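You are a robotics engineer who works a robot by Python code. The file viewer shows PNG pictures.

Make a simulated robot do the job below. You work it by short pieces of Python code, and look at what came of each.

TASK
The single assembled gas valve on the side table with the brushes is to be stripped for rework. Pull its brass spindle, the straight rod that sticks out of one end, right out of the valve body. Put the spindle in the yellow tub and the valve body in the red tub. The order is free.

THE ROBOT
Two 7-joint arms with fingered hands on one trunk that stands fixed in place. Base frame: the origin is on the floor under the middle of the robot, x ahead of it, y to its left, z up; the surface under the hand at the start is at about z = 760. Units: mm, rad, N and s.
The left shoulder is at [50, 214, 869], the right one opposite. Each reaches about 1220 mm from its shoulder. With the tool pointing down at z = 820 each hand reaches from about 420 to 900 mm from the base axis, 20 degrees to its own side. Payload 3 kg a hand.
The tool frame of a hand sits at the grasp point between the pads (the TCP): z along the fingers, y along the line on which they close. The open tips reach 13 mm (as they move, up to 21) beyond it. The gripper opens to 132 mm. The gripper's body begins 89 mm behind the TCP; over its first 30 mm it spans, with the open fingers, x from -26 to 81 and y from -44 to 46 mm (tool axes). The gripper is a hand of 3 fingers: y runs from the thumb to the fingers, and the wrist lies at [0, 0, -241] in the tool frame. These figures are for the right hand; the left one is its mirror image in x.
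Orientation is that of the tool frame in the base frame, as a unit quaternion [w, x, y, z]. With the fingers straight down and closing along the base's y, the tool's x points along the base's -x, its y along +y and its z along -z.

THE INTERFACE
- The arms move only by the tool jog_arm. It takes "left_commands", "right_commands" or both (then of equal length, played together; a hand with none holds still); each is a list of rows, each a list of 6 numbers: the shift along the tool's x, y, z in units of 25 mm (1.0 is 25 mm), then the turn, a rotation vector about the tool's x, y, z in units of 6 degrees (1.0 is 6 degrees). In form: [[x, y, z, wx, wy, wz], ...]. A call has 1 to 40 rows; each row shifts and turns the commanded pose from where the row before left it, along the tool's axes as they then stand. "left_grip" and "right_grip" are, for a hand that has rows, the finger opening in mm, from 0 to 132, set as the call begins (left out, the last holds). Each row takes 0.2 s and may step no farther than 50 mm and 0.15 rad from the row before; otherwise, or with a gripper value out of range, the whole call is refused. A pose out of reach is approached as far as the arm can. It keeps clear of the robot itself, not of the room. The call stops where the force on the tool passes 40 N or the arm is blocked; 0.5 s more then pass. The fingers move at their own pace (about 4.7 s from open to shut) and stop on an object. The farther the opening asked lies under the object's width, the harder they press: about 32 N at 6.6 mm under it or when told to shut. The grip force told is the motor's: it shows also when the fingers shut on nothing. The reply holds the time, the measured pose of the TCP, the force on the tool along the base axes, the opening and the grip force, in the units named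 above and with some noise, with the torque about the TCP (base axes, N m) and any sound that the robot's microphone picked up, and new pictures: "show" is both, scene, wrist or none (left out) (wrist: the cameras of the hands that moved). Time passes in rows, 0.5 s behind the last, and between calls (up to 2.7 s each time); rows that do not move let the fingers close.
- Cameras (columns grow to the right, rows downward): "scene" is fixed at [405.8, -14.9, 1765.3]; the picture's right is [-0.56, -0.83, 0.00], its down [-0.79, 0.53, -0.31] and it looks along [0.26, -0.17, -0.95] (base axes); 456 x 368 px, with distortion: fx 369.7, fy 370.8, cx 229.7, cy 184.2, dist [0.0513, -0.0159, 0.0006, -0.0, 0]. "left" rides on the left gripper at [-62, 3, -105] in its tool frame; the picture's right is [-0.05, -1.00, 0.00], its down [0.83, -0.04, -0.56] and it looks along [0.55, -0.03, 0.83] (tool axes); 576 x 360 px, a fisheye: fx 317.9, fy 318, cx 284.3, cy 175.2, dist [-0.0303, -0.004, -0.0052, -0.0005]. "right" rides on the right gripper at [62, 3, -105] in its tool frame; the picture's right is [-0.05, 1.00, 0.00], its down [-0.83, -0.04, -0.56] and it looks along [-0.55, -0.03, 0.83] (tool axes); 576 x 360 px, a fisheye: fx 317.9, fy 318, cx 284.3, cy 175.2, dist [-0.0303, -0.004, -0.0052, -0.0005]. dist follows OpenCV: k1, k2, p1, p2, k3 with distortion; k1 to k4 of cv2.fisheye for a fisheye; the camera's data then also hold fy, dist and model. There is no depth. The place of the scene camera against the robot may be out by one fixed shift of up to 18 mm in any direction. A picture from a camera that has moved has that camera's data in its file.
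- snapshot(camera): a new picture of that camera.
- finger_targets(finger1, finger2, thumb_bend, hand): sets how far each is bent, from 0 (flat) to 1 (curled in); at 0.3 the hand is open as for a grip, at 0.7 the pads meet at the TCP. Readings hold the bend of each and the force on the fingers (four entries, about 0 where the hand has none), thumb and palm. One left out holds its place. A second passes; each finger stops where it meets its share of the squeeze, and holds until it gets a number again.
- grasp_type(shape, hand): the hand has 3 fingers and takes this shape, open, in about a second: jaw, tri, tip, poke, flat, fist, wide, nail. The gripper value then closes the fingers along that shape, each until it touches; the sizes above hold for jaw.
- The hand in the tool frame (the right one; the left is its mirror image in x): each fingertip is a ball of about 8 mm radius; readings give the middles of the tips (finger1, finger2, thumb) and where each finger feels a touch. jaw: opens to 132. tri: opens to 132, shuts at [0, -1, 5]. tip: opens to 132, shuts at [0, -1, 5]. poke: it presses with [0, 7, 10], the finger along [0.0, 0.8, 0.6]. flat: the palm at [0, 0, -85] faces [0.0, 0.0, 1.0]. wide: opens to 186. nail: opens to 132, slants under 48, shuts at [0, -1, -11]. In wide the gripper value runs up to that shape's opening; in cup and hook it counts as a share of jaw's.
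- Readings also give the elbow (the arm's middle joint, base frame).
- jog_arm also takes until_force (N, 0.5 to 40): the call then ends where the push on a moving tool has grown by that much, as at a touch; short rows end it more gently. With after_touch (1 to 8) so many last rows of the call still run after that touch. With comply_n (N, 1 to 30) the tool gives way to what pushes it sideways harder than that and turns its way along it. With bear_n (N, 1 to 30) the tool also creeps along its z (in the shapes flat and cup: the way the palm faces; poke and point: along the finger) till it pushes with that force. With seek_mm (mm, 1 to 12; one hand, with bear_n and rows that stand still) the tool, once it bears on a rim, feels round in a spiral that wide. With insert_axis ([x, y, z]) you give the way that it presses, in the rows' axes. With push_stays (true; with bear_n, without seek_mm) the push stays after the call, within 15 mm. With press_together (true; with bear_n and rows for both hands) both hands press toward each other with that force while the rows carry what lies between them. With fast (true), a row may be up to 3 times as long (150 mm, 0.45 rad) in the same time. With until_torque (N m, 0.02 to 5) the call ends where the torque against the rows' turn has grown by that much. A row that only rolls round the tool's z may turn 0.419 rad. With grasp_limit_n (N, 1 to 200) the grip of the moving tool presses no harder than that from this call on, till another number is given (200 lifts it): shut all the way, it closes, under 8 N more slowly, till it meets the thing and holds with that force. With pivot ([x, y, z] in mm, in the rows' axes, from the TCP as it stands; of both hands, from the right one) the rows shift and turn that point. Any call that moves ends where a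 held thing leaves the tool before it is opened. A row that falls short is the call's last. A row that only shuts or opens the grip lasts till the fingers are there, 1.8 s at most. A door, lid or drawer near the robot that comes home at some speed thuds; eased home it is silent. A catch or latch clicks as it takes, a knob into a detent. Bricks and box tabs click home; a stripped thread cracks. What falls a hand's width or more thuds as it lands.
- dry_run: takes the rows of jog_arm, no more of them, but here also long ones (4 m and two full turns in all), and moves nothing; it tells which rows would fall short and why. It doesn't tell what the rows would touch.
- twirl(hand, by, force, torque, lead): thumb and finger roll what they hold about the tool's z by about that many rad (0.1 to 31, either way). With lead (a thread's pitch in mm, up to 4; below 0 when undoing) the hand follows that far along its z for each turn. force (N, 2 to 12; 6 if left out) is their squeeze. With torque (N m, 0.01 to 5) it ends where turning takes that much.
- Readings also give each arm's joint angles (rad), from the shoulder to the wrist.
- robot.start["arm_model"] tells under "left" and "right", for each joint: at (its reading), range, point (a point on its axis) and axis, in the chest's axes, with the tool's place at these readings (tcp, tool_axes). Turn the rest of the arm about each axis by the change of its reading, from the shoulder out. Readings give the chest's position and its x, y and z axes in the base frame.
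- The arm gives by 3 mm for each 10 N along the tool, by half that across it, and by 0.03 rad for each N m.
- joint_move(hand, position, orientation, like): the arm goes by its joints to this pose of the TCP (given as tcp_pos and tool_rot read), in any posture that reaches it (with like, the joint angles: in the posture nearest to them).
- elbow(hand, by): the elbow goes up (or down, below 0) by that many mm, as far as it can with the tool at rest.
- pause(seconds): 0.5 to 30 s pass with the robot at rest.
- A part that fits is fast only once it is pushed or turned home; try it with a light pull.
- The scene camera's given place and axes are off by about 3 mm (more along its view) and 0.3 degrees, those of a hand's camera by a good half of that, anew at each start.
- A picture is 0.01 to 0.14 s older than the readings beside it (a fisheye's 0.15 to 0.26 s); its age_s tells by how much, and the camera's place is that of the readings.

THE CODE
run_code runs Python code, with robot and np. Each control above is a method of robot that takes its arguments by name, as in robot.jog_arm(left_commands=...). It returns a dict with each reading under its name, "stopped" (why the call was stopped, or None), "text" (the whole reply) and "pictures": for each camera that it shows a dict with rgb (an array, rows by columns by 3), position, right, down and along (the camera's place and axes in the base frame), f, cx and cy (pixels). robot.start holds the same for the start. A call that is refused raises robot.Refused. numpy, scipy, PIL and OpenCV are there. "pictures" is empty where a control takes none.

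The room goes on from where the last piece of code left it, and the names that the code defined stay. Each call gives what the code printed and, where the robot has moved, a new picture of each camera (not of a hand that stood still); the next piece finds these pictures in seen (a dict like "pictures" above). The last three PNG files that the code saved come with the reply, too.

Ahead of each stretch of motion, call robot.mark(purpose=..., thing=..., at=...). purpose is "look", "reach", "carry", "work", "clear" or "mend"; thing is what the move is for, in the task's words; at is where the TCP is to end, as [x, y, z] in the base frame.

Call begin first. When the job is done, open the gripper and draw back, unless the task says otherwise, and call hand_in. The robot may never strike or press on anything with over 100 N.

Request:
begin()

```text
The code runs in /workdir/runs/start0.
t: 0.0
left_tcp_pos: [602.4, 182.4, 1019.1]
left_tool_rot: [-0.001, 0.096, 0.995, 0.0]
left_contact_force: [-0.1, -1.2, 0.2]
left_moment: [0.0, -0.01, -0.02]
left_opening: 132.2
left_finger_force: 0.2
left_shape: jaw
left_bend: [0.3, 0.3, 0.3]
left_finger forces: [0.1, 0.1, 0.0, 0.0, 0.0, 0.1]
left_fingertips: [[-11.1, 74.2, 5.0], [12.1, 74.1, 4.3], [0.2, -75.1, 3.8]]
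left_joint angles: [-0.052, 0.145, -0.003, 0.339, 0.007, 0.452, 1.433]
left_elbow: [372.9, 194.7, 1404.2]
right_tcp_pos: [658.9, -403.8, 996.9]
right_tool_rot: [0.0, 0.096, 0.995, 0.0]
right_contact_force: [-0.8, -0.1, 0.1]
right_moment: [-0.02, -0.03, 0.03]
right_opening: 131.4
right_finger_force: 0.1
right_shape: jaw
right_bend: [0.3, 0.3, 0.3]
right_finger forces: [0.1, 0.0, 0.0, 0.0, 0.0, 0.1]
right_fingertips: [[12.8, 74.0, 4.7], [-12.0, 73.6, 4.6], [0.0, -75.1, 4.1]]
right_joint angles: [0.202, 0.225, 0.073, 0.244, -0.113, 0.496, -1.663]
right_elbow: [422.6, -338.1, 1359.7]
chest position: [-0.0, -0.5, 953.2]
chest axes: [[1.0, 0.0, 0.0], [0.0, 1.0, 0.0], [0.0, 0.0, 1.0]]
at 0 s; pictures: scene, right, left
```

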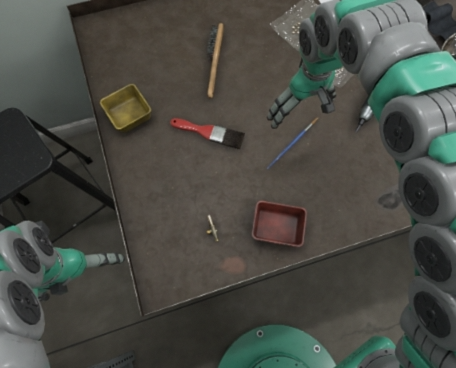

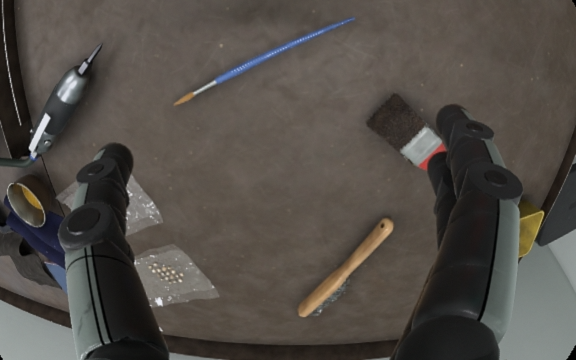

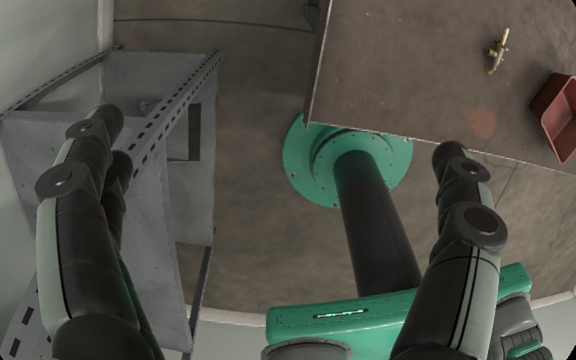

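```python
import cv2, json
from PIL import Image
S=robot.start
print(S.keys())
for k,p in S['pictures'].items():
    print(k,{a:(b if a!='rgb' else b.shape) for a,b in p.items()})
print(S['arm_model'])
def crop(p,x0,y0,x1,y1,s,name):
    im=p['rgb'][y0:y1,x0:x1]
    im=cv2.resize(im,None,fx=s,fy=s,interpolation=cv2.INTER_CUBIC)
    Image.fromarray(im).save(name)
P=S['pictures']
crop(P['scene'],0,0,456,368,3,'a.png')
crop(P['scene'],190,205,240,255,16,'b.png')
crop(P['left'],465,15,535,85,12,'c.png')
```

```text
dict_keys(['stopped', 'text', 't', 'left_tcp_pos', 'left_tool_rot', 'left_contact_force', 'left_moment', 'left_opening', 'left_finger_force', 'left_shape', 'left_bend', 'left_finger forces', 'left_fingertips', 'left_joint angles', 'left_elbow', 'right_tcp_pos', 'right_tool_rot', 'right_contact_force', 'right_moment', 'right_opening', 'right_finger_force', 'right_shape', 'right_bend', 'right_finger forces', 'right_fingertips', 'right_joint angles', 'right_elbow', 'chest position', 'chest axes', 'pictures', 'arm_model'])
scene {'position': array([ 405.8,  -14.9, 1765.3]), 'right': array([-0.5609, -0.8279,  0.    ]), 'down': array([-0.7869,  0.5331, -0.3109]), 'along': array([ 0.2574, -0.1743, -0.9505]), 'f': 369.7, 'cx': 229.7, 'cy': 184.2, 'fy': 370.8, 'dist': array([ 0.0513, -0.0159,  0.0006, -0.    ,  0.    ]), 'model': 'radial', 'age_s': 0.021, 'rgb': (368, 456, 3)}
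right {'position': array([ 598.9, -388.1, 1100.7]), 'right': array([ 2.413e-01,  9.705e-01, -2.000e-04]), 'down': array([ 0.8073, -0.2006,  0.5551]), 'along': array([ 0.5386, -0.1341, -0.8318]), 'f': 317.9, 'cx': 284.3, 'cy': 175.2, 'fy': 318.0, 'dist': array([-0.0303, -0.004 , -0.0052, -0.0005]), 'model': 'fisheye', 'age_s': 0.193, 'rgb': (360, 576, 3)}
left {'position': array([ 664.8,  174. , 1123. ]), 'right': array([-0.1386, -0.9904,  0.    ]), 'down': array([-0.823 ,  0.1152,  0.5562]), 'along': array([-0.5508,  0.0772, -0.8311]), 'f': 317.9, 'cx': 284.3, 'cy': 175.2, 'fy': 318.0, 'dist': array([-0.0303, -0.004 , -0.0052, -0.0005]), 'model': 'fisheye', 'age_s': 0.211, 'rgb': (360, 576, 3)}
{'left': {'at': [-0.05166, 0.14416, -0.00349, 0.33859, 0.00646, 0.45152, 1.43239], 'range': [[-2.46091, 2.46091], [-0.41888, 0.64577], [-0.62832, 0.62832], [-0.29671, 0.64577], [-2.86234, 2.86234], [-0.68068, 0.68068], [-3.00197, 3.00197]], 'point': [[50.0, 213.8, -85.0], [82.4, 212.1, 147.6], [145.8, 208.5, 285.2], [373.0, 195.1, 451.3], [446.9, 191.2, 435.0], [603.1, 182.9, 305.9], [603.1, 182.9, 245.9]], 'axis': [[0.0, 0.0, 1.0], [0.1547, 2.996, 0.0], [-1.8135, 0.0936, 0.8381], [0.2178, 3.994, 0.025], [-0.9753, 0.0518, 0.2145], [0.1592, 2.9958, 0.0001], [0.0001, 0.0, 1.0]], 'slides': [False, False, False, False, False, False, False], 'tcp': [603.1, 182.9, 64.5], 'tool_axes': [[-0.9817, 0.1904, 0.0001], [0.1904, 0.9817, 0.0], [-0.0001, 0.0, -1.0]]}, 'right': {'at': [0.20176, 0.22585, 0.07261, 0.24382, -0.11327, 0.4948, -1.6626], 'range': [[-2.46091, 2.46091], [-0.41888, 0.64577], [-0.62832, 0.62832], [-0.29671, 0.64577], [-2.86234, 2.86234], [-0.68068, 0.68068], [-3.00197, 3.00197]], 'point': [[50.0, -213.7, -85.0], [99.0, -223.8, 142.0], [190.8, -248.2, 259.9], [428.3, -337.0,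 404.7], [500.7, -358.1, 398.1], [658.7, -404.1, 284.2], [658.7, -404.1, 224.2]], 'axis': [[0.0, 0.0, -1.0], [0.6014, 2.9391, 0.0], [1.5267, -0.3124, -1.2537], [1.1486, 3.8049, 0.4507], [0.9565, -0.2786, -0.0861], [0.8388, 2.8803, -0.0001], [0.0, 0.0, -1.0]], 'slides': [False, False, False, False, False, False, False], 'tcp': [658.7, -404.1, 42.9], 'tool_axes': [[-0.9817, 0.1904, 0.0], [0.1904, 0.9817, 0.0], [0.0, 0.0, -1.0]]}}
at 0 s; pictures: a.png, b.png, c.png
```

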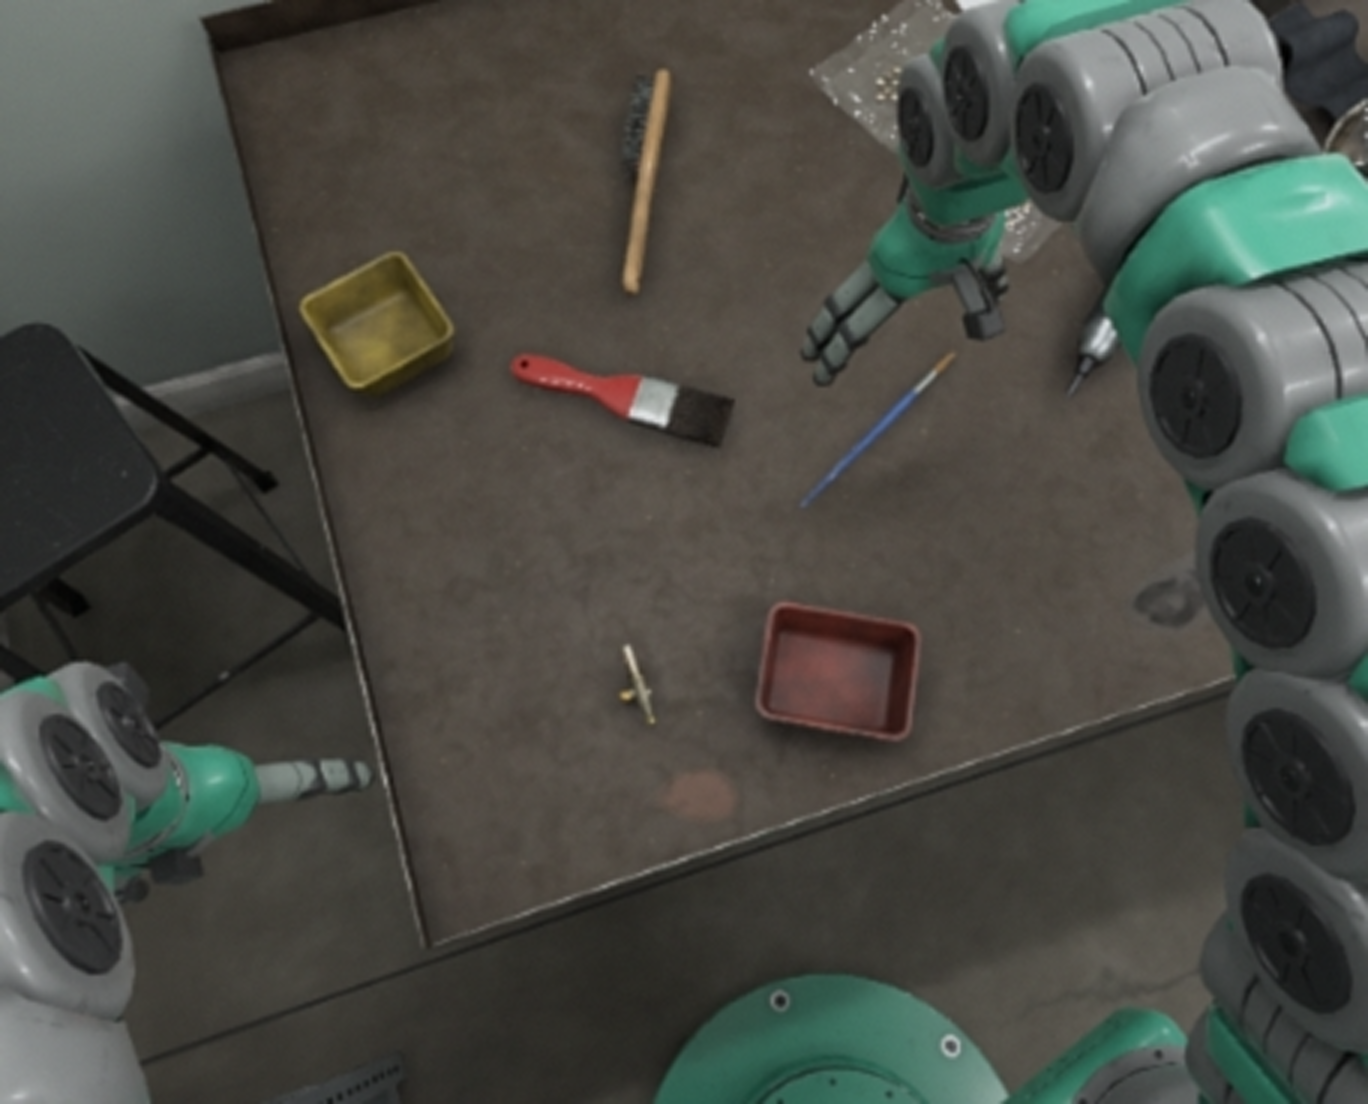

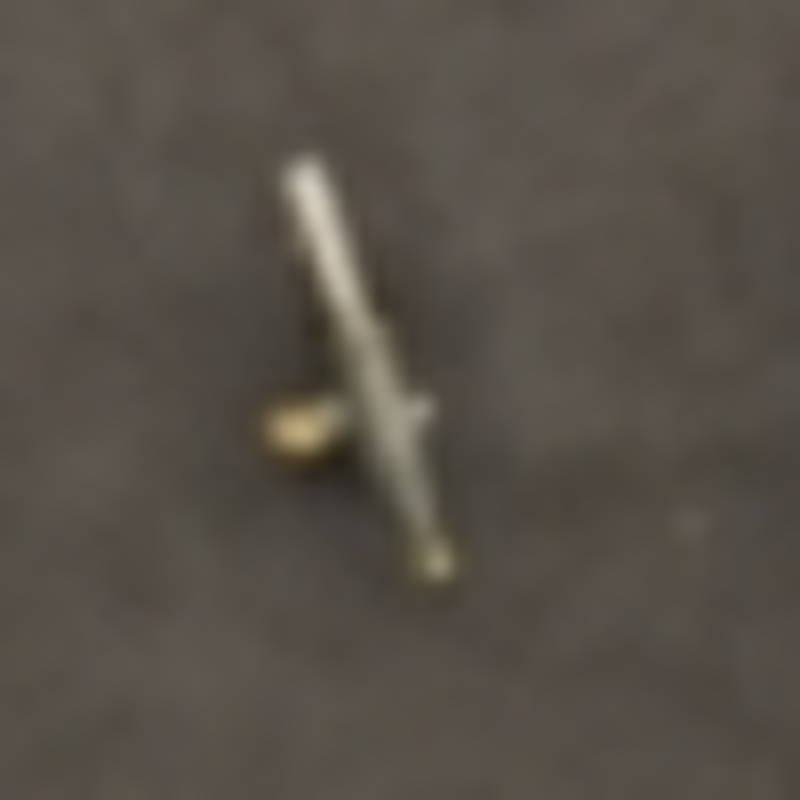

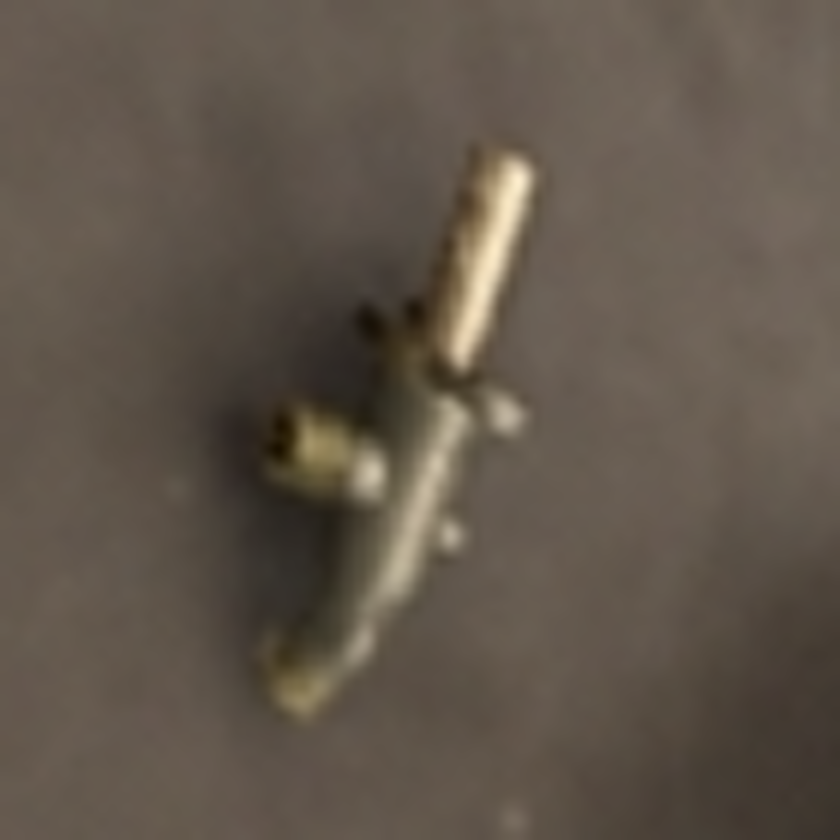

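```python
from scipy.spatial.transform import Rotation as Rot
def ray(p,u,v):
    K=np.array([[p['f'],0,p['cx']],[0,p['fy'],p['cy']],[0,0,1.]])
    pt=np.array([[[u,v]]],float)
    if p['model']=='fisheye': n=cv2.fisheye.undistortPoints(pt,K,np.array(p['dist'],float))[0,0]
    else: n=cv2.undistortPoints(pt,K,np.array(p['dist'],float))[0,0]
    d=n[0]*np.array(p['right'])+n[1]*np.array(p['down'])+np.array(p['along'])
    return np.array(p['position'],float),d/np.linalg.norm(d)
def onz(p,u,v,z):
    o,d=ray(p,u,v); return o+d*(z-o[2])/d[2]
def proj(p,X):
    X=np.atleast_2d(np.array(X,float))-p['position']
    c=np.stack([X@p['right'],X@p['down'],X@p['along']],1)
    K=np.array([[p['f'],0,p['cx']],[0,p['fy'],p['cy']],[0,0,1.]])
    if p['model']=='fisheye': r=cv2.fisheye.projectPoints(c[:,None,:],np.zeros(3),np.zeros(3),K,np.array(p['dist'],float))[0]
    else: r=cv2.projectPoints(c[:,None,:],np.zeros(3),np.zeros(3),K,np.array(p['dist'],float))[0]
    return r[:,0,:]
def tri(obs):
    A=np.zeros((3,3));b=np.zeros(3);rs=[]
    for p,u,v in obs:
        o,d=ray(p,u,v);M=np.eye(3)-np.outer(d,d);A+=M;b+=M@o;rs.append((o,M))
    X=np.linalg.solve(A,b)
    return X,[round(float(np.linalg.norm(M@(X-o))),1) for o,M in rs]
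np.set_printoptions(precision=2,suppress=True,linewidth=150)
def avg(cam,n=8):
    ims=[]
    for i in range(n):
        r=robot.snapshot(camera=cam)
        p=r['pictures'][cam] if 'pictures' in r else r
        ims.append(p['rgb'].astype(float))
    q=dict(p);q['rgb']=np.clip(np.mean(ims,0),0,255).astype(np.uint8)
    return q,r
sc0,r=avg('scene'); print(r.keys(), r.get('t'))
l0,r=avg('left'); print(r.get('t'))
r0,r=avg('right',3)
def cp(x0,y0,s,u,v): return (x0+(u+.5)/s-.5,y0+(v+.5)/s-.5)
print(tri([(P['scene'],*cp(190,205,16,303,165)),(P['left'],*cp(465,15,12,508,160))]))
print(tri([(P['scene'],*cp(190,205,16,435,562)),(P['left'],*cp(465,15,12,300,685))]))
print(tri([(P['scene'],*cp(190,205,16,295,430)),(P['left'],*cp(465,15,12,310,450))]))
crop(sc0,190,205,240,255,16,'b.png')
crop(l0,465,15,535,85,12,'c.png')
crop(l0,0,0,576,360,2,'a.png')
```

```text
dict_keys(['stopped', 'text', 'taken', 'pictures']) None
None
(array([625.43, -95.34, 793.31]), [4.3, 4.3])
(array([561.09, -78.12, 780.09]), [2.9, 2.9])
(array([590.39, -70.2 , 790.28]), [3.2, 3.2])
at 0 s; pictures: b.png, c.png, a.png
```

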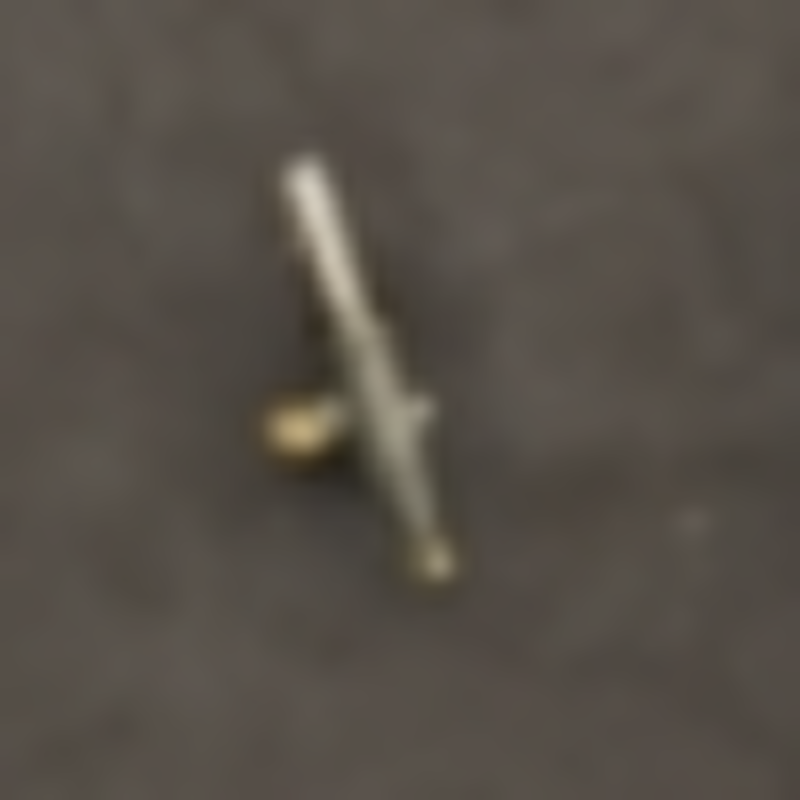

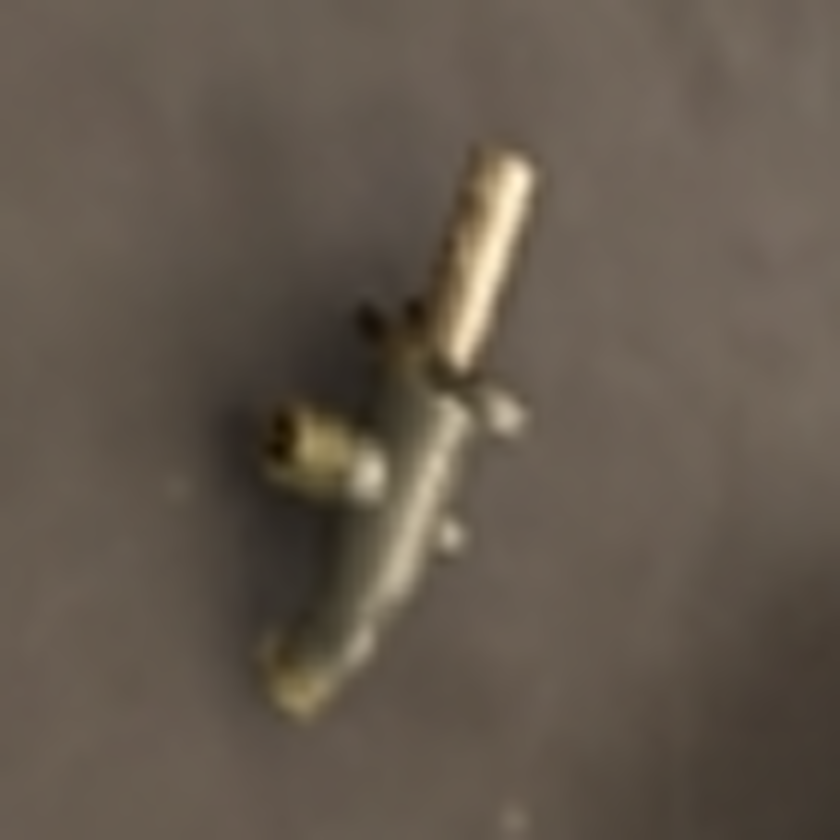

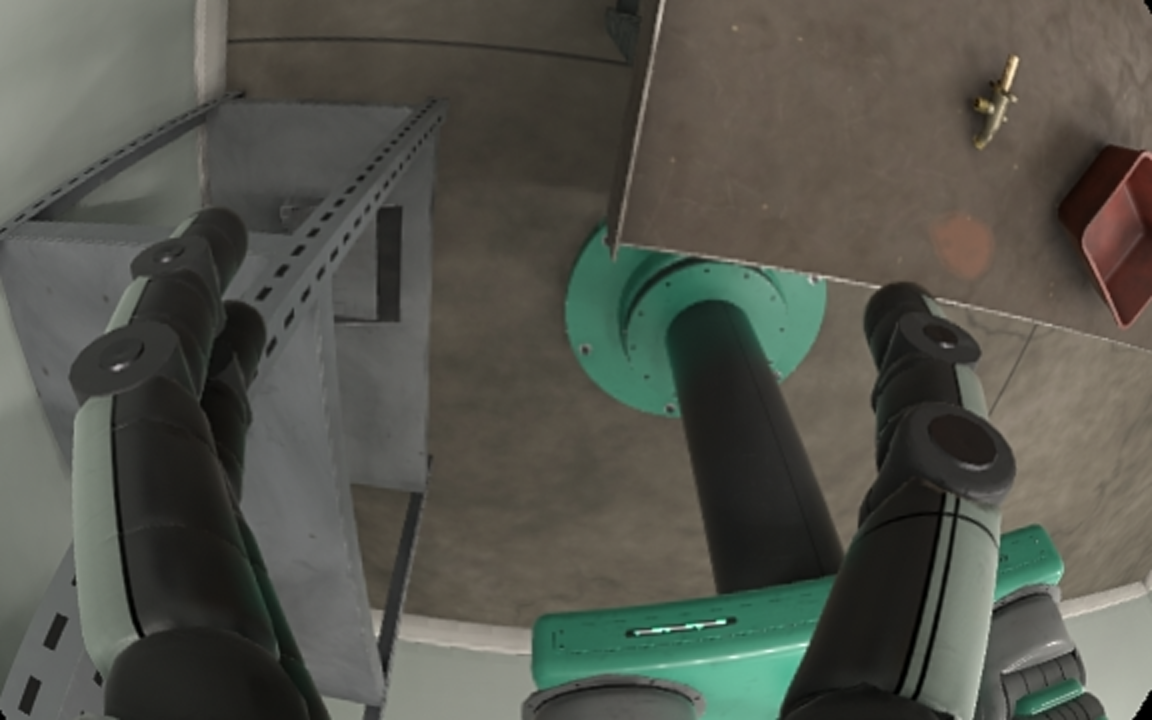

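```python
def ortho(p,x0,x1,y0,y1,z,s):
    # picture: up=+x, left=+y
    xs=np.arange(x1,x0,-1/s);ys=np.arange(y1,y0,-1/s)
    Xg,Yg=np.meshgrid(xs,ys,indexing='ij')
    uv=proj(p,np.stack([Xg.ravel(),Yg.ravel(),np.full(Xg.size,z)],1)).reshape(*Xg.shape,2).astype(np.float32)
    return cv2.remap(p['rgb'],uv[...,0],uv[...,1],cv2.INTER_CUBIC)
def grid(im,x0,x1,y0,y1,s,step):
    im=im.copy()
    for x in range(int(np.ceil(x0/step))*step,int(x1)+1,step):
        v=int((x1-x)*s);cv2.line(im,(0,v),(12,v),(0,255,255),1);cv2.putText(im,str(x),(14,v+4),0,0.4,(0,255,255))
        for y in range(int(np.ceil(y0/step))*step,int(y1)+1,step):
            cv2.circle(im,(int((y1-y)*s),v),1,(0,255,255),-1)
    for y in range(int(np.ceil(y0/step))*step,int(y1)+1,step):
        u=int((y1-y)*s);cv2.line(im,(u,0),(u,12),(0,255,255),1);cv2.putText(im,str(y),(u-12,24),0,0.4,(0,255,255))
    return im
box=(300,1250,-750,300)
for n,p in (('a',sc0),('b',l0),('c',r0)):
    Image.fromarray(grid(ortho(p,*box,760,1),*box,1,50)).save(n+'.png')
```

```text
at 0 s; pictures: a.png, b.png, c.png
```

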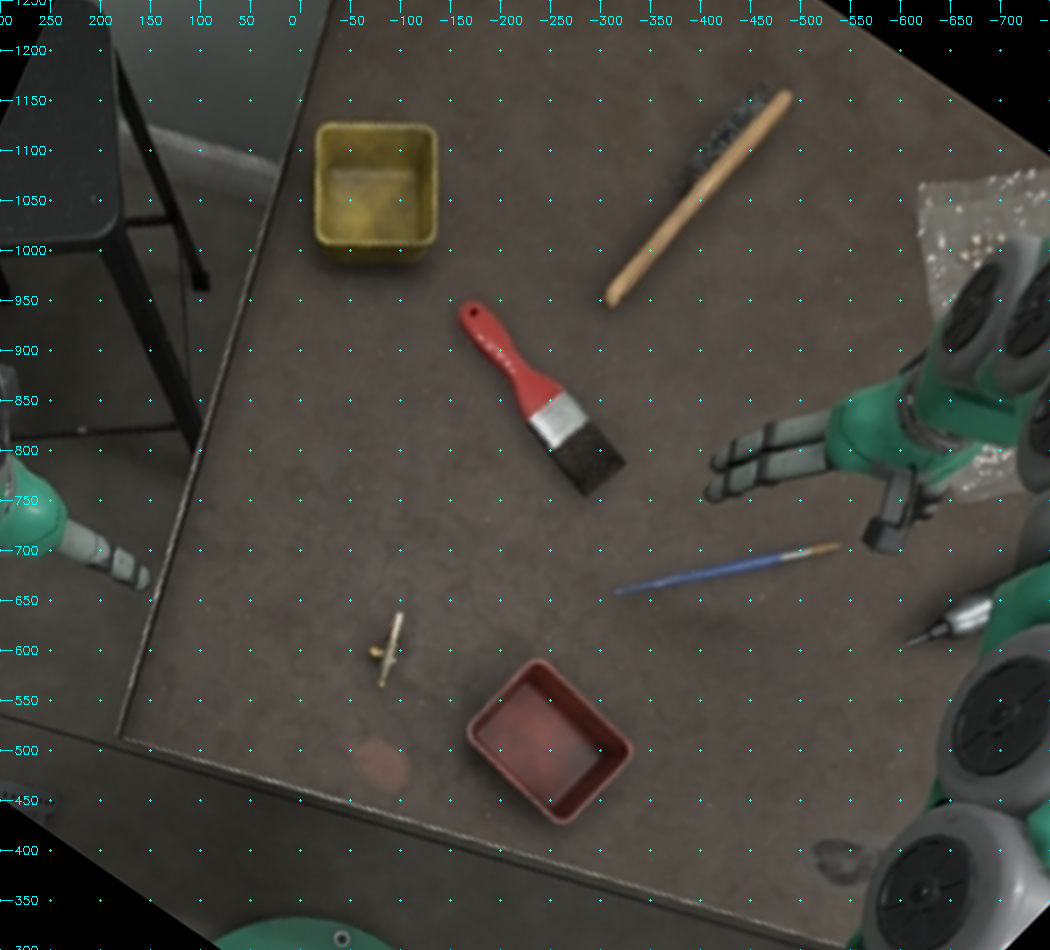

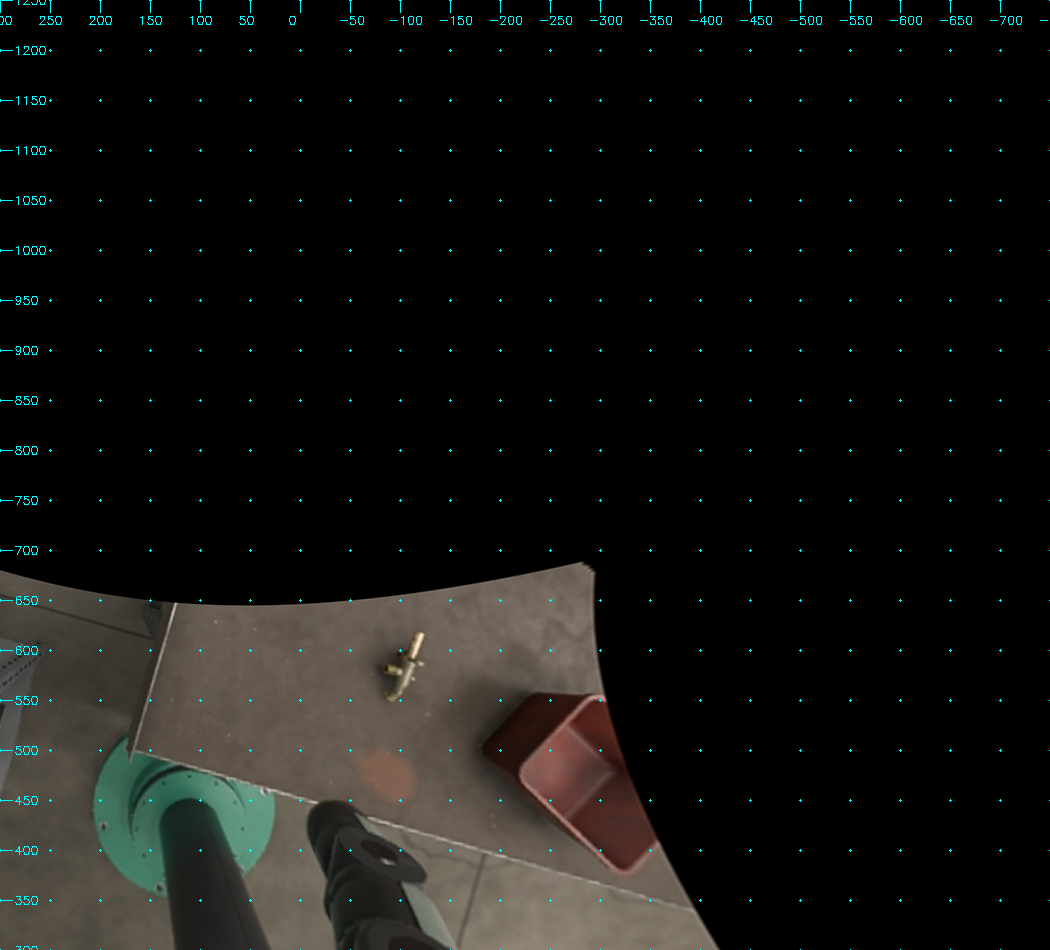

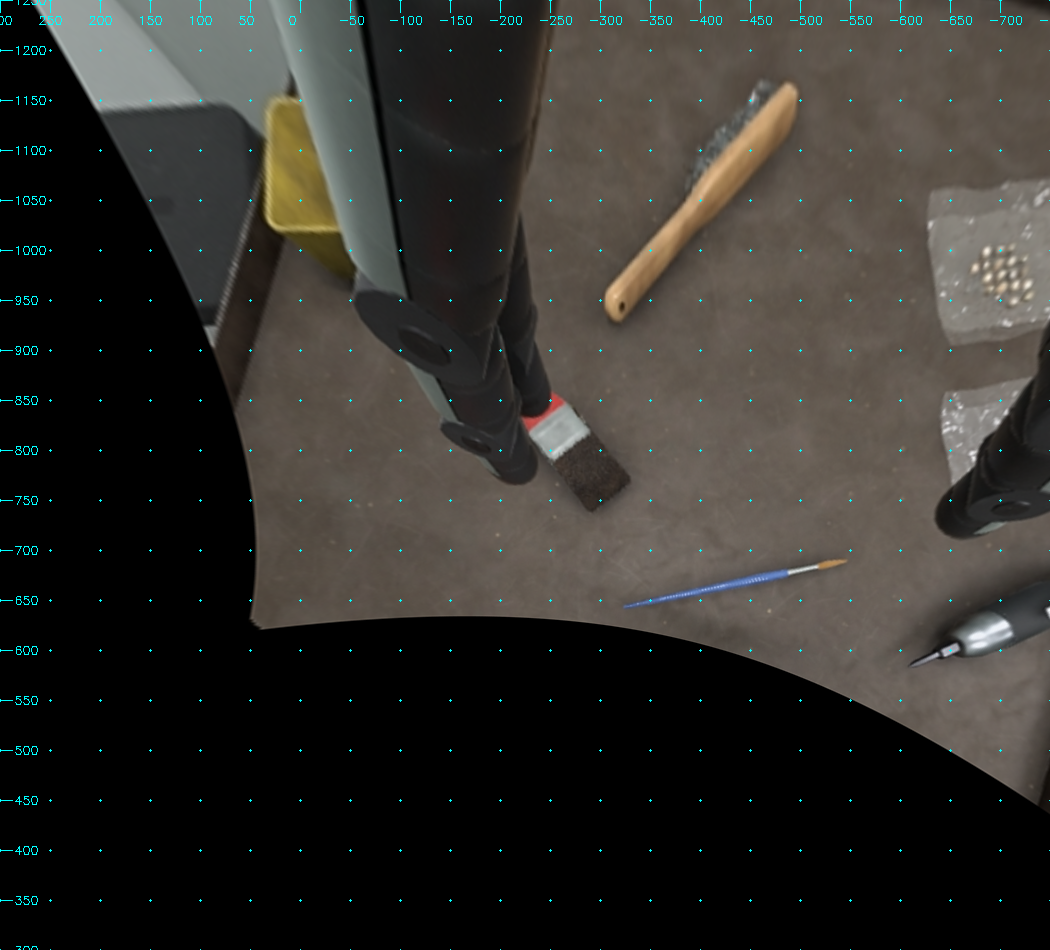

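```python
def ob(p,uv): # ortho px -> image px
    X=[1250-uv[1],300-uv[0],760]; return (p,*proj(p,X)[0])
from scipy.optimize import least_squares
# refine with template matching on flat features
def match(pa,pb,c,h=40,z=760,s=2):
    A=cv2.cvtColor(ortho(pa,c[0]-h-30,c[0]+h+30,c[1]-h-30,c[1]+h+30,z,s),cv2.COLOR_RGB2LAB).astype(np.float32)
    B=cv2.cvtColor(ortho(pb,c[0]-h,c[0]+h,c[1]-h,c[1]+h,z,s),cv2.COLOR_RGB2LAB).astype(np.float32)
    R=cv2.matchTemplate(A,cv2.GaussianBlur(B,(0,0),2),cv2.TM_CCOEFF_NORMED)
    _,m,_,l=cv2.minMaxLoc(R)
    return round(m,2),(30-l[1]/s,30-l[0]/s)
print('stain',match(sc0,l0,(480,-90),30))
for c in [(560,20),(580,60),(610,-200)]: print(c,match(sc0,l0,c,35))
for c in [(670,-345),(685,-525),(720,-180),(800,-450),(640,-470),(900,-480)]: print(c,match(sc0,r0,c,35))
sc=dict(sc0);sc['position']=sc0['position']+np.array([-13,-7,0])
print(tri([(sc,*cp(190,205,16,303,165)),(l0,*cp(465,15,12,505,155))]))
print(tri([(sc,*cp(190,205,16,355,320)),(l0,*cp(465,15,12,450,365))]))
print(tri([(sc,*cp(190,205,16,435,562)),(l0,*cp(465,15,12,300,685))]))
print(tri([(sc,*cp(190,205,16,295,430)),(l0,*cp(465,15,12,310,450))]))
print(tri([(sc,*cp(190,205,16,420,408)),(l0,*cp(465,15,12,450,535))]))
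print('red',tri([ob(sc,(469,733)),ob(l0,(520,774))]),tri([ob(sc,(562,823)),ob(l0,(626,872))]),tri([ob(sc,(538,660)),ob(l0,(597,695))]))
print('yellow',tri([ob(sc,(318,243)),ob(r0,(270,227))]),tri([ob(sc,(320,127)),ob(r0,(270,100))]))
box2=(520,660,-170,-30)
Image.fromarray(np.hstack([grid(ortho(p,*box2,775,5),*box2,5,20) for p in (sc,l0)])).save('a.png')
```

```text
stain (0.95, (11.5, 7.0))
(560, 20) (0.78, (11.5, 8.0))
(580, 60) (0.69, (11.5, 8.0))
(610, -200) (0.94, (12.5, 6.5))
(670, -345) (0.88, (14.5, 10.0))
(685, -525) (0.88, (15.0, 7.0))
(720, -180) (0.78, (16.0, 11.0))
(800, -450) (0.34, (-30.0, 2.5))
(640, -470) (0.95, (14.0, 9.0))
(900, -480) (0.85, (17.0, 9.0))
(array([ 620.21, -105.68,  776.63]), [0.1, 0.1])
(array([594.19, -99.06, 774.58]), [1.1, 1.1])
(array([553.47, -88.1 , 763.33]), [0.4, 0.4])
(array([583.71, -80.09, 773.44]), [0.3, 0.3])
(array([574.99, -99.73, 775.71]), [0.8, 0.8])
red (array([ 507.84, -159.05,  817.84]), [2.4, 2.4]) (array([ 424.22, -247.52,  817.59]), [1.0, 1.0]) (array([ 575.4 , -223.8 ,  818.37]), [3.4, 3.4])
yellow (array([979.71, -16.69, 798.6 ]), [3.4, 3.4]) (array([1090.64,  -18.36,  799.77]), [3.2, 3.2])
at 0 s; pictures: a.png
```

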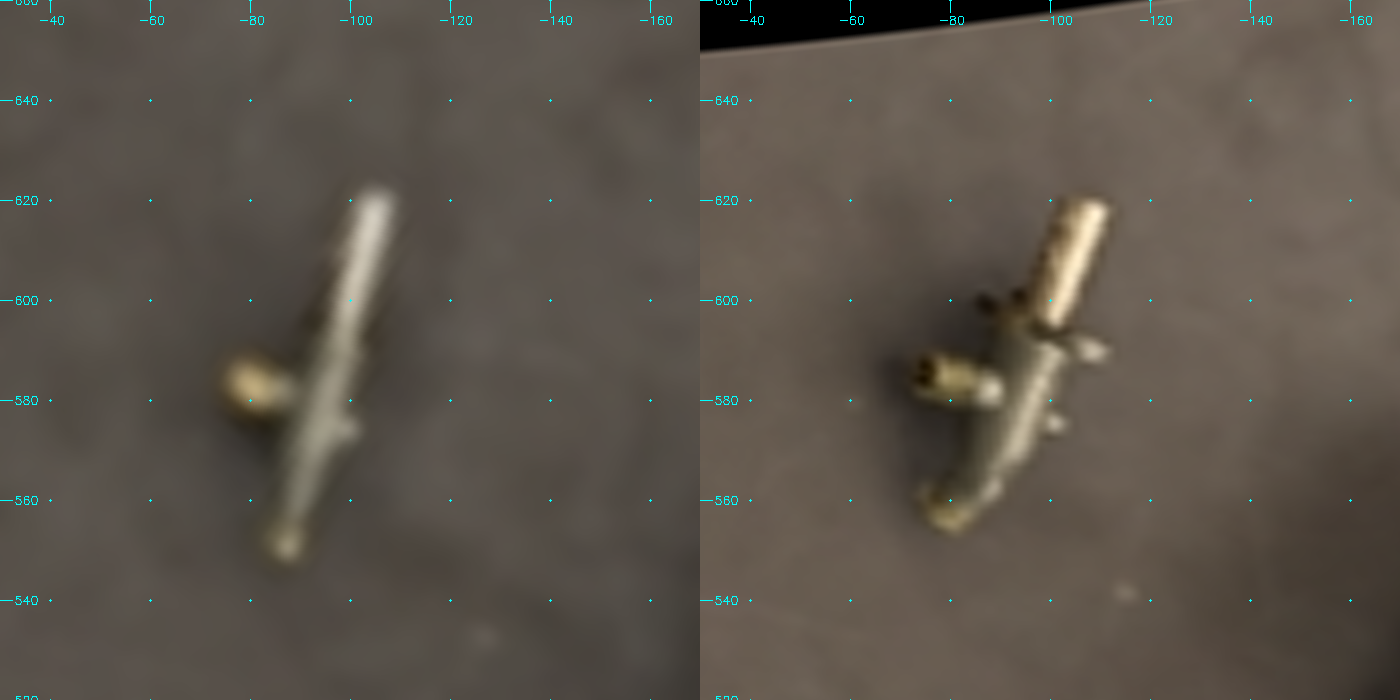

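```python
robot.mark(purpose='reach',thing='brass spindle',at=[600,20,960])
r=robot.grasp_type(shape='tip',hand='left')
print(r['text'])
```

```text
t: 0.9
left_tcp_pos: [602.3, 182.4, 1019.1]
left_tool_rot: [-0.001, 0.096, 0.995, 0.0]
left_contact_force: [0.0, -0.6, -0.8]
left_moment: [0.02, -0.03, 0.0]
left_opening: 132.2
left_finger_force: 0.1
left_shape: tip
left_bend: [0.3, 0.3, 0.3]
left_finger forces: [0.0, 0.0, 0.0, 0.1, 0.0, 0.0]
left_fingertips: [[-11.1, 74.2, 5.0], [12.1, 74.1, 4.3], [0.2, -75.1, 3.8]]
left_joint angles: [-0.052, 0.145, -0.003, 0.339, 0.007, 0.452, 1.433]
left_elbow: [372.9, 194.7, 1404.2]
right_tcp_pos: [658.9, -403.8, 996.9]
right_tool_rot: [0.0, 0.096, 0.995, 0.0]
right_contact_force: [0.1, -0.6, 0.4]
right_moment: [-0.02, 0.01, -0.02]
right_opening: 131.4
right_finger_force: 0.0
right_shape: jaw
right_bend: [0.3, 0.3, 0.3]
right_finger forces: [0.0, 0.0, 0.0, 0.1, 0.0, 0.1]
right_fingertips: [[12.8, 74.0, 4.7], [-12.0, 73.6, 4.6], [0.0, -75.1, 4.1]]
right_joint angles: [0.202, 0.225, 0.073, 0.244, -0.113, 0.494, -1.663]
right_elbow: [422.6, -338.1, 1359.7]
chest position: [-0.0, -0.5, 953.2]
chest axes: [[1.0, 0.0, 0.0], [0.0, 1.0, 0.0], [0.0, 0.0, 1.0]]
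at 1 s; pictures: scene
```

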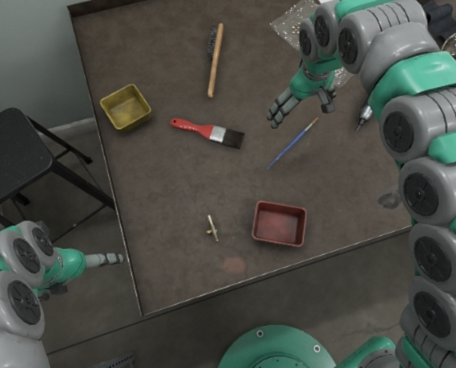

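```python
from scipy.spatial.transform import Slerp, RotationSpline
from scipy.interpolate import CubicSpline, PchipInterpolator
def q2R(q): return Rot.from_quat([q[1],q[2],q[3],q[0]]).as_matrix()
def meas(r,h): return np.array(r[h+'_tcp_pos'],float),q2R(r[h+'_tool_rot'])
cmd={h:meas(r,h) for h in('left','right')}
def unit(v): v=np.array(v,float);return v/np.linalg.norm(v)
def Rxz(x,z):
    z=unit(z);x=np.array(x,float);x=unit(x-z*(x@z));return np.stack([x,np.cross(z,x),z],1)
def torows(start,poses):
    p,R=start;rows=[]
    for p2,R2 in poses:
        rows.append([float(a) for a in list(R.T@(p2-p)/25)+list(Rot.from_matrix(R.T@R2).as_rotvec()/np.radians(6))])
        p,R=p2,R2
    return rows
def ease(n,a=0.25):
    t=(np.arange(n)+.5)/n; v=np.minimum(1,np.minimum(t,1-t)/a); return np.cumsum(v)/v.sum()
def path(start,goal,n,ctrl=(),rspan=(0,1)):
    # Bezier through control points, even in arc length, eased; turn spread over rspan
    pts=np.array([start[0],*ctrl,goal[0]],float)
    from scipy.special import comb
    m=len(pts)-1;t=np.linspace(0,1,400)[:,None]
    B=sum(comb(m,i)*t**i*(1-t)**(m-i)*pts[i] for i in range(m+1))
    L=np.r_[0,np.cumsum(np.linalg.norm(np.diff(B,axis=0),axis=1)+1e-9)];L/=L[-1]
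    sl=Slerp([0,1],Rot.from_matrix([start[1],goal[1]]))
    out=[]
    for s in ease(n):
        u=float(np.clip((s-rspan[0])/(rspan[1]-rspan[0]),0,1))
        out.append((np.array([np.interp(s,L,B[:,k]) for k in range(3)]),sl(u).as_matrix()))
    return out
def brief(r,hs=('left','right')):
    print('t',r.get('t'),'stopped',r['stopped'],[ (k,v) for k,v in r.items() if 'sound' in k])
    for h in hs:
        for k in('tcp_pos','tool_rot','contact_force','moment','opening','finger_force','bend','finger forces','fingertips','joint angles'): print(' ',h,k,r[h+'_'+k])
    for k in r:
        if k not in S: print('  +',k,r[k])
def go(left=None,right=None,**kw):
    global last
    a={}
    for h,ps in(('left',left),('right',right)):
        if ps: a[h+'_commands']=torows(cmd[h],ps)
    r=robot.jog_arm(**a,**kw);last=r
    for h,ps in(('left',left),('right',right)):
        if ps: cmd[h]=ps[-1] if not r['stopped'] else meas(r,h)
    return r
ax=unit([0.97,-0.24,0])
Rg=Rxz(-ax,[0,0,-1]); Pg=np.array([580,-95.5,777.])
phi=np.radians(70);el=np.radians(45)
hz=np.array([np.cos(phi),np.sin(phi),0]);Z=np.array([0,0,1.])
d=hz*np.cos(el)+Z*np.sin(el); zr=hz*np.sin(el)-Z*np.cos(el)
Pm=np.array([590,-70,870.]);Rm=Rxz(-d,zr);Rl=Rxz(zr,-d)
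Rred=Rxz(-hz,-Z)
print(robot.dry_run(right_commands=torows(cmd['right'],[(Pg+80*Z,Rg),(Pg,Rg),(Pg+40*Z,Rg),(Pm,Rm),(np.array([500,-235,870.]),Rred),(np.array([500,-235,785.]),Rred)]))['text'])
zy=unit([0.62,-0.2,-0.75])
Ry=Rot.align_vectors([zy],[-d])[0].as_matrix()@Rl
print(Ry)
print(robot.dry_run(left_commands=torows(cmd['left'],[(Pm+183*d,Rl),(Pm+33*d,Rl),(Pm+90*d,Rl),(np.array([1010,-70,870.]),Ry),(np.array([1015,-70,800.]),Ry)]))['text'])
print(np.degrees(Rot.from_matrix(cmd['left'][1].T@Rl).magnitude()))
```

```text
every row is in reach
right fingertips at the last pose, as now bent (base frame): [[426.0, -221.0, 780.0], [434.0, -199.0, 780.0], [570.0, -261.0, 781.0]]
[[ 0.1   0.77  0.62]
 [ 0.98  0.03 -0.2 ]
 [-0.18  0.63 -0.75]]
left hand would fall short: row 4, 5 (row 4: the arm can't take that pose from this posture; short by 11.0 mm and 0.017 rad; no clear posture reaches the last pose from here; it does with the tool turned by [0.122, -0.175, 0.157] rad about the base axes)
left fingertips at the last pose, as now bent (base frame): [[1076.0, -80.0, 845.0], [1078.0, -56.0, 841.0], [961.0, -72.0, 750.0]]
106.27073834611612
at 1 s; pictures: scene
```

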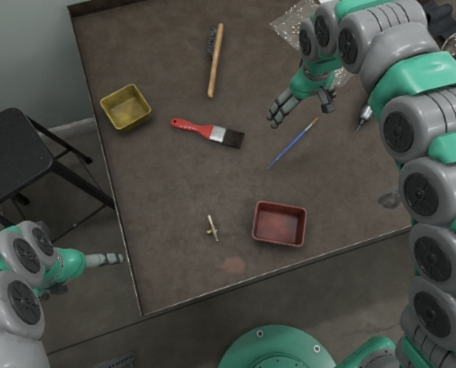

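```python
AM=S['arm_model'];CH=np.array(S['chest position'])
def fk(h,q,allp=False):
    m=AM[h];R=np.eye(3);t=np.zeros(3);pts=[]
    for i in range(7):
        a=np.array(m['axis'][i]);p=np.array(m['point'][i]);pts.append(R@p+t+CH)
        Ri=Rot.from_rotvec(a*(q[i]-m['at'][i])).as_matrix()
        t=R@(p-Ri@p)+t;R=R@Ri
    P_=R@np.array(m['tcp'])+t+CH;Rt=R@np.array(m['tool_axes']).T
    return (P_,Rt,pts) if allp else (P_,Rt)
def ik(h,P_,Rt,q0=None):
    m=AM[h];lo,hi=np.array(m['range']).T;q0=np.array(m['at'] if q0 is None else q0)
    def f(q):
        p,R=fk(h,q);return np.r_[p-P_,300*Rot.from_matrix(R.T@Rt).as_rotvec(),0.5*(q-q0)*np.array([1,3,2,4,1,3,1])]
    s=least_squares(f,np.clip(q0,lo+1e-3,hi-1e-3),bounds=(lo,hi));return s.x,np.linalg.norm(s.fun[:6])
print('R grasp',ik('right',Pg,Rg));print('R meet',ik('right',Pm,Rm));print('L meet',ik('left',Pm+33*d,Rl));print('L wait',ik('left',Pm+183*d,Rl))
u=unit([985,-288,0])
for tilt in(45,50,55,60):
  for z in (850,790):
    zy=u*np.sin(np.radians(tilt))-Z*np.cos(np.radians(tilt))
    Ry=Rot.align_vectors([zy],[-d])[0].as_matrix()@Rl
    print(tilt,z,ik('left',np.array([1025,-70,z]),Ry),robot.dry_run(left_commands=torows(cmd['left'],[(Pm+90*d,Rl),(np.array([1025,-70,z]),Ry)]))['text'].split('\n')[0][:140])
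```

```text
R grasp (array([-0.16,  0.3 , -0.06,  0.37,  0.12,  0.25, -1.15]), np.float64(0.002077747289934972))
R meet (array([-0.39,  0.19,  0.63,  0.4 , -0.36,  0.22, -3.  ]), np.float64(18.58908531953494))
L meet (array([-0.31,  0.29,  0.23,  0.29,  0.43,  0.47, -0.51]), np.float64(0.00246908099664486))
L wait (array([-0.11,  0.25,  0.17,  0.25,  0.45,  0.58, -0.44]), np.float64(0.002134927544579507))
45 850 (array([-0.28,  0.46, -0.  , -0.  ,  0.  ,  0.29,  0.28]), np.float64(112.07575839662935)) left hand would fall short: row 2 (row 2: the arm can't take that pose from this posture; short by 4.0 mm and 0.0 rad; no clear posture reac
45 790 (array([-0.28,  0.48, -0.  , -0.  ,  0.  ,  0.26,  0.28]), np.float64(121.51699857284844)) every row is in reach
50 850 (array([-0.28,  0.46, -0.  , -0.  ,  0.  ,  0.26,  0.32]), np.float64(103.00502676341883)) every row is in reach
50 790 (array([-0.28,  0.49, -0.  , -0.  ,  0.  ,  0.24,  0.32]), np.float64(113.5361540832617)) every row is in reach
55 850 (array([-0.28,  0.47, -0.  , -0.  ,  0.  ,  0.23,  0.36]), np.float64(95.20393173119847)) every row is in reach
55 790 (array([-0.28,  0.49, -0.  , -0.  ,  0.  ,  0.21,  0.36]), np.float64(106.90892468652312)) every row is in reach
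60 850 (array([-0.28,  0.47, -0.  , -0.  ,  0.  ,  0.21,  0.41]), np.float64(88.83906222503839)) every row is in reach
60 790 (array([-0.28,  0.5 , -0.  , -0.  ,  0.  ,  0.19,  0.41]), np.float64(101.78224779402349)) every row is in reach
at 1 s; pictures: scene
```

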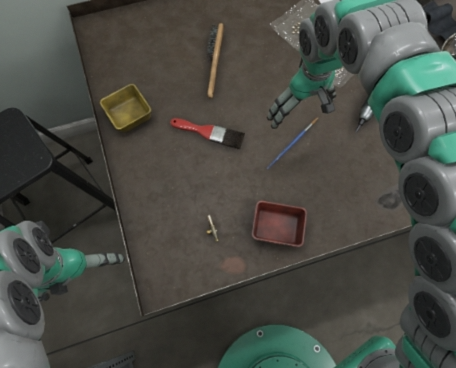

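```python
phi=np.radians(52);hz=np.array([np.cos(phi),np.sin(phi),0])
d=hz*np.cos(el)+Z*np.sin(el); zr=hz*np.sin(el)-Z*np.cos(el)
Pm=np.array([600,-55,860.]);Rm=Rxz(-d,zr);Rl=Rxz(Rm[:,1],-d)
Pw=Pm+190*d
print('R meet',ik('right',Pm,Rm));print('L meet',ik('left',Pm+33*d,Rl));print('L wait',Pw,ik('left',Pw,Rl))
pr=path(cmd['right'],(Pg+65*Z,Rg),14,ctrl=[Pg+190*Z])
pl=path(cmd['left'],(Pw,Rl),14)
t=robot.dry_run(left_commands=torows(cmd['left'],pl),right_commands=torows(cmd['right'],pr))['text'];print(t)
if 'every row is in reach' in t:
    robot.mark(purpose='reach',thing='valve body',at=[float(a) for a in Pg])
    r=go(pl,pr,left_grip=34,right_grip=64);brief(r)
```

```text
R meet (array([-0.41,  0.21,  0.63,  0.43, -0.4 ,  0.09, -2.75]), np.float64(0.01078351581608371))
L meet (array([-0.17,  0.35,  0.06,  0.19,  0.58,  0.6 ,  0.98]), np.float64(0.002901999017755421))
L wait [682.71  50.87 994.35] (array([ 0.1 ,  0.32, -0.04,  0.12,  0.73,  0.68,  1.11]), np.float64(30.71617435994483))
left hand would fall short: row 12, 13 (row 12: joint 6 at its end (1 is at the shoulder); short by 11.0 mm and 0.052 rad; no clear posture reaches the last pose from here; it does with the tool turned by [0.209, -0.157, 0.0] rad about the base axes)
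left fingertips at the last pose, as now bent (base frame): [[723.0, 82.0, 938.0], [704.0, 97.0, 938.0], [649.0, 7.0, 1044.0]]
right fingertips at the last pose, as now bent (base frame): [[586.0, -21.0, 837.0], [609.0, -27.0, 837.0], [562.0, -169.0, 838.0]]
at 1 s; pictures: scene
```

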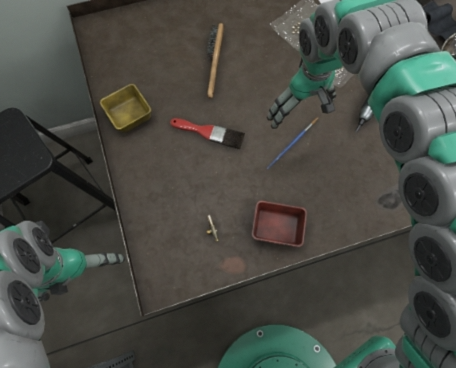

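```python
def meet(phi,el):
    phi=np.radians(phi);el=np.radians(el);hz=np.array([np.cos(phi),np.sin(phi),0])
    d=hz*np.cos(el)+Z*np.sin(el); zr=hz*np.sin(el)-Z*np.cos(el)
    Rm=Rxz(-d,zr);return d,Rm,Rxz(Rm[:,1],-d)
Pm=np.array([600,-70,855.])
for ph in(45,55,65):
  for e in(35,45,55):
    d,Rm,Rl=meet(ph,e)
    print(ph,e,ik('right',Pm,Rm)[0],ik('left',Pm+33*d,Rl)[0],ik('left',Pm+100*d,Rl)[0])
```

```text
45 35 [-0.4   0.22  0.41  0.45 -0.48  0.06 -2.19] [-0.05  0.41 -0.02  0.1   0.81  0.68  1.06] [ 0.03  0.39 -0.03  0.11  0.82  0.68  1.04]
45 45 [-0.41  0.21  0.55  0.46 -0.68  0.02 -2.23] [-0.19  0.38  0.04  0.13  0.6   0.65  1.  ] [-0.04  0.37 -0.02  0.11  0.69  0.68  1.06]
45 55 [-0.42  0.21  0.63  0.48 -1.   -0.04 -2.05] [-0.23  0.33  0.03  0.18  0.47  0.59  0.98] [-0.19  0.33  0.03  0.13  0.48  0.66  1.04]
55 35 [-0.42  0.21  0.52  0.42 -0.47  0.14 -2.52] [-0.14  0.38  0.07  0.17  0.73  0.62  1.  ] [ 0.06  0.4  -0.02  0.1   0.87  0.68  1.16]
55 45 [-0.35  0.22  0.63  0.42 -0.23  0.12 -3.  ] [-0.19  0.34  0.07  0.2   0.59  0.57  1.  ] [-0.13  0.34  0.07  0.16  0.6   0.63  1.06]
55 55 [-0.36  0.27  0.4   0.5  -1.26 -0.14 -1.6 ] [-0.24  0.31  0.06  0.23  0.46  0.53  1.04] [-0.19  0.3   0.06  0.2   0.46  0.58  1.08]
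65 35 [-0.42  0.21  0.55  0.39 -0.36  0.2  -2.84] [-0.17  0.35  0.13  0.24  0.69  0.54  0.96] [-0.09  0.34  0.12  0.22  0.68  0.59  1.01]
65 45 [-0.39  0.2   0.63  0.4  -0.32  0.19 -3.  ] [-0.21  0.32  0.12  0.26  0.57  0.5   1.02] [-0.14  0.3   0.12  0.24  0.55  0.55  1.06]
65 55 [-0.28  0.3   0.25  0.5  -1.38 -0.21 -1.43] [-0.25  0.29  0.1   0.27  0.46  0.47  1.12] [-0.2   0.27  0.1   0.26  0.43  0.51  1.14]
at 1 s; pictures: none, as the robot has not moved
```

```python
d,Rm,Rl=meet(60,40)
Pw=np.array([635,75,945.])
print(ik('right',Pm,Rm),ik('left',Pw,Rl))
pr=path(cmd['right'],(Pg+65*Z,Rg),15,ctrl=[Pg+190*Z])
pl=path(cmd['left'],(Pw,Rl),15)
t=robot.dry_run(left_commands=torows(cmd['left'],pl),right_commands=torows(cmd['right'],pr))['text'];print(t)
if 'every row is in reach' in t:
    robot.mark(purpose='reach',thing='valve body',at=[float(a) for a in Pg])
    r=go(pl,pr,left_grip=34,right_grip=64);brief(r)
```

```text
(array([-0.43,  0.19,  0.63,  0.4 , -0.46,  0.17, -2.78]), np.float64(0.0033002718924412438)) (array([-0.01,  0.32,  0.1 ,  0.2 ,  0.58,  0.64,  0.97]), np.float64(0.0029239828688861656))
every row is in reach
left fingertips at the last pose, as now bent (base frame): [[668.0, 108.0, 884.0], [647.0, 119.0, 884.0], [610.0, 31.0, 999.0]]
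right fingertips at the last pose, as now bent (base frame): [[586.0, -21.0, 837.0], [609.0, -27.0, 837.0], [562.0, -169.0, 838.0]]
t 4.4 stopped None []
  left tcp_pos [636.5, 76.0, 942.6]
  left tool_rot [-0.108, 0.234, 0.876, -0.407]
  left contact_force [-0.8, -0.1, -0.3]
  left moment [0.03, -0.01, -0.02]
  left opening 33.8
  left finger_force 0.0
  left bend [0.6, 0.6, 0.6]
  left finger forces [0.1, 0.0, 0.0, 0.0, 0.1, 0.0]
  left fingertips [[-11.3, 24.5, 5.3], [11.7, 25.0, 4.6], [0.3, -25.6, 3.7]]
  left joint angles [-0.232, 0.328, 0.271, 0.185, 0.379, 0.639, 0.932]
  right tcp_pos [581.2, -95.4, 841.4]
  right tool_rot [0.0, 0.12, 0.993, -0.002]
  right contact_force [-0.4, 0.4, 0.2]
  right moment [0.04, 0.02, 0.01]
  right opening 64.1
  right finger_force 0.0
  right bend [0.51, 0.51, 0.51]
  right finger forces [0.0, 0.0, 0.1, 0.0, 0.0, 0.0]
  right fingertips [[12.8, 39.4, 5.2], [-12.6, 38.7, 5.1], [0.5, -41.9, 5.1]]
  right joint angles [-0.168, 0.194, -0.066, 0.433, 0.147, 0.279, -1.189]
  + left joints allow a turn about the tool's z of [3.84, -2.094]
  + right joints allow a turn about the tool's z of [4.538, -2.269]
at 4 s; pictures: scene, right, left
```

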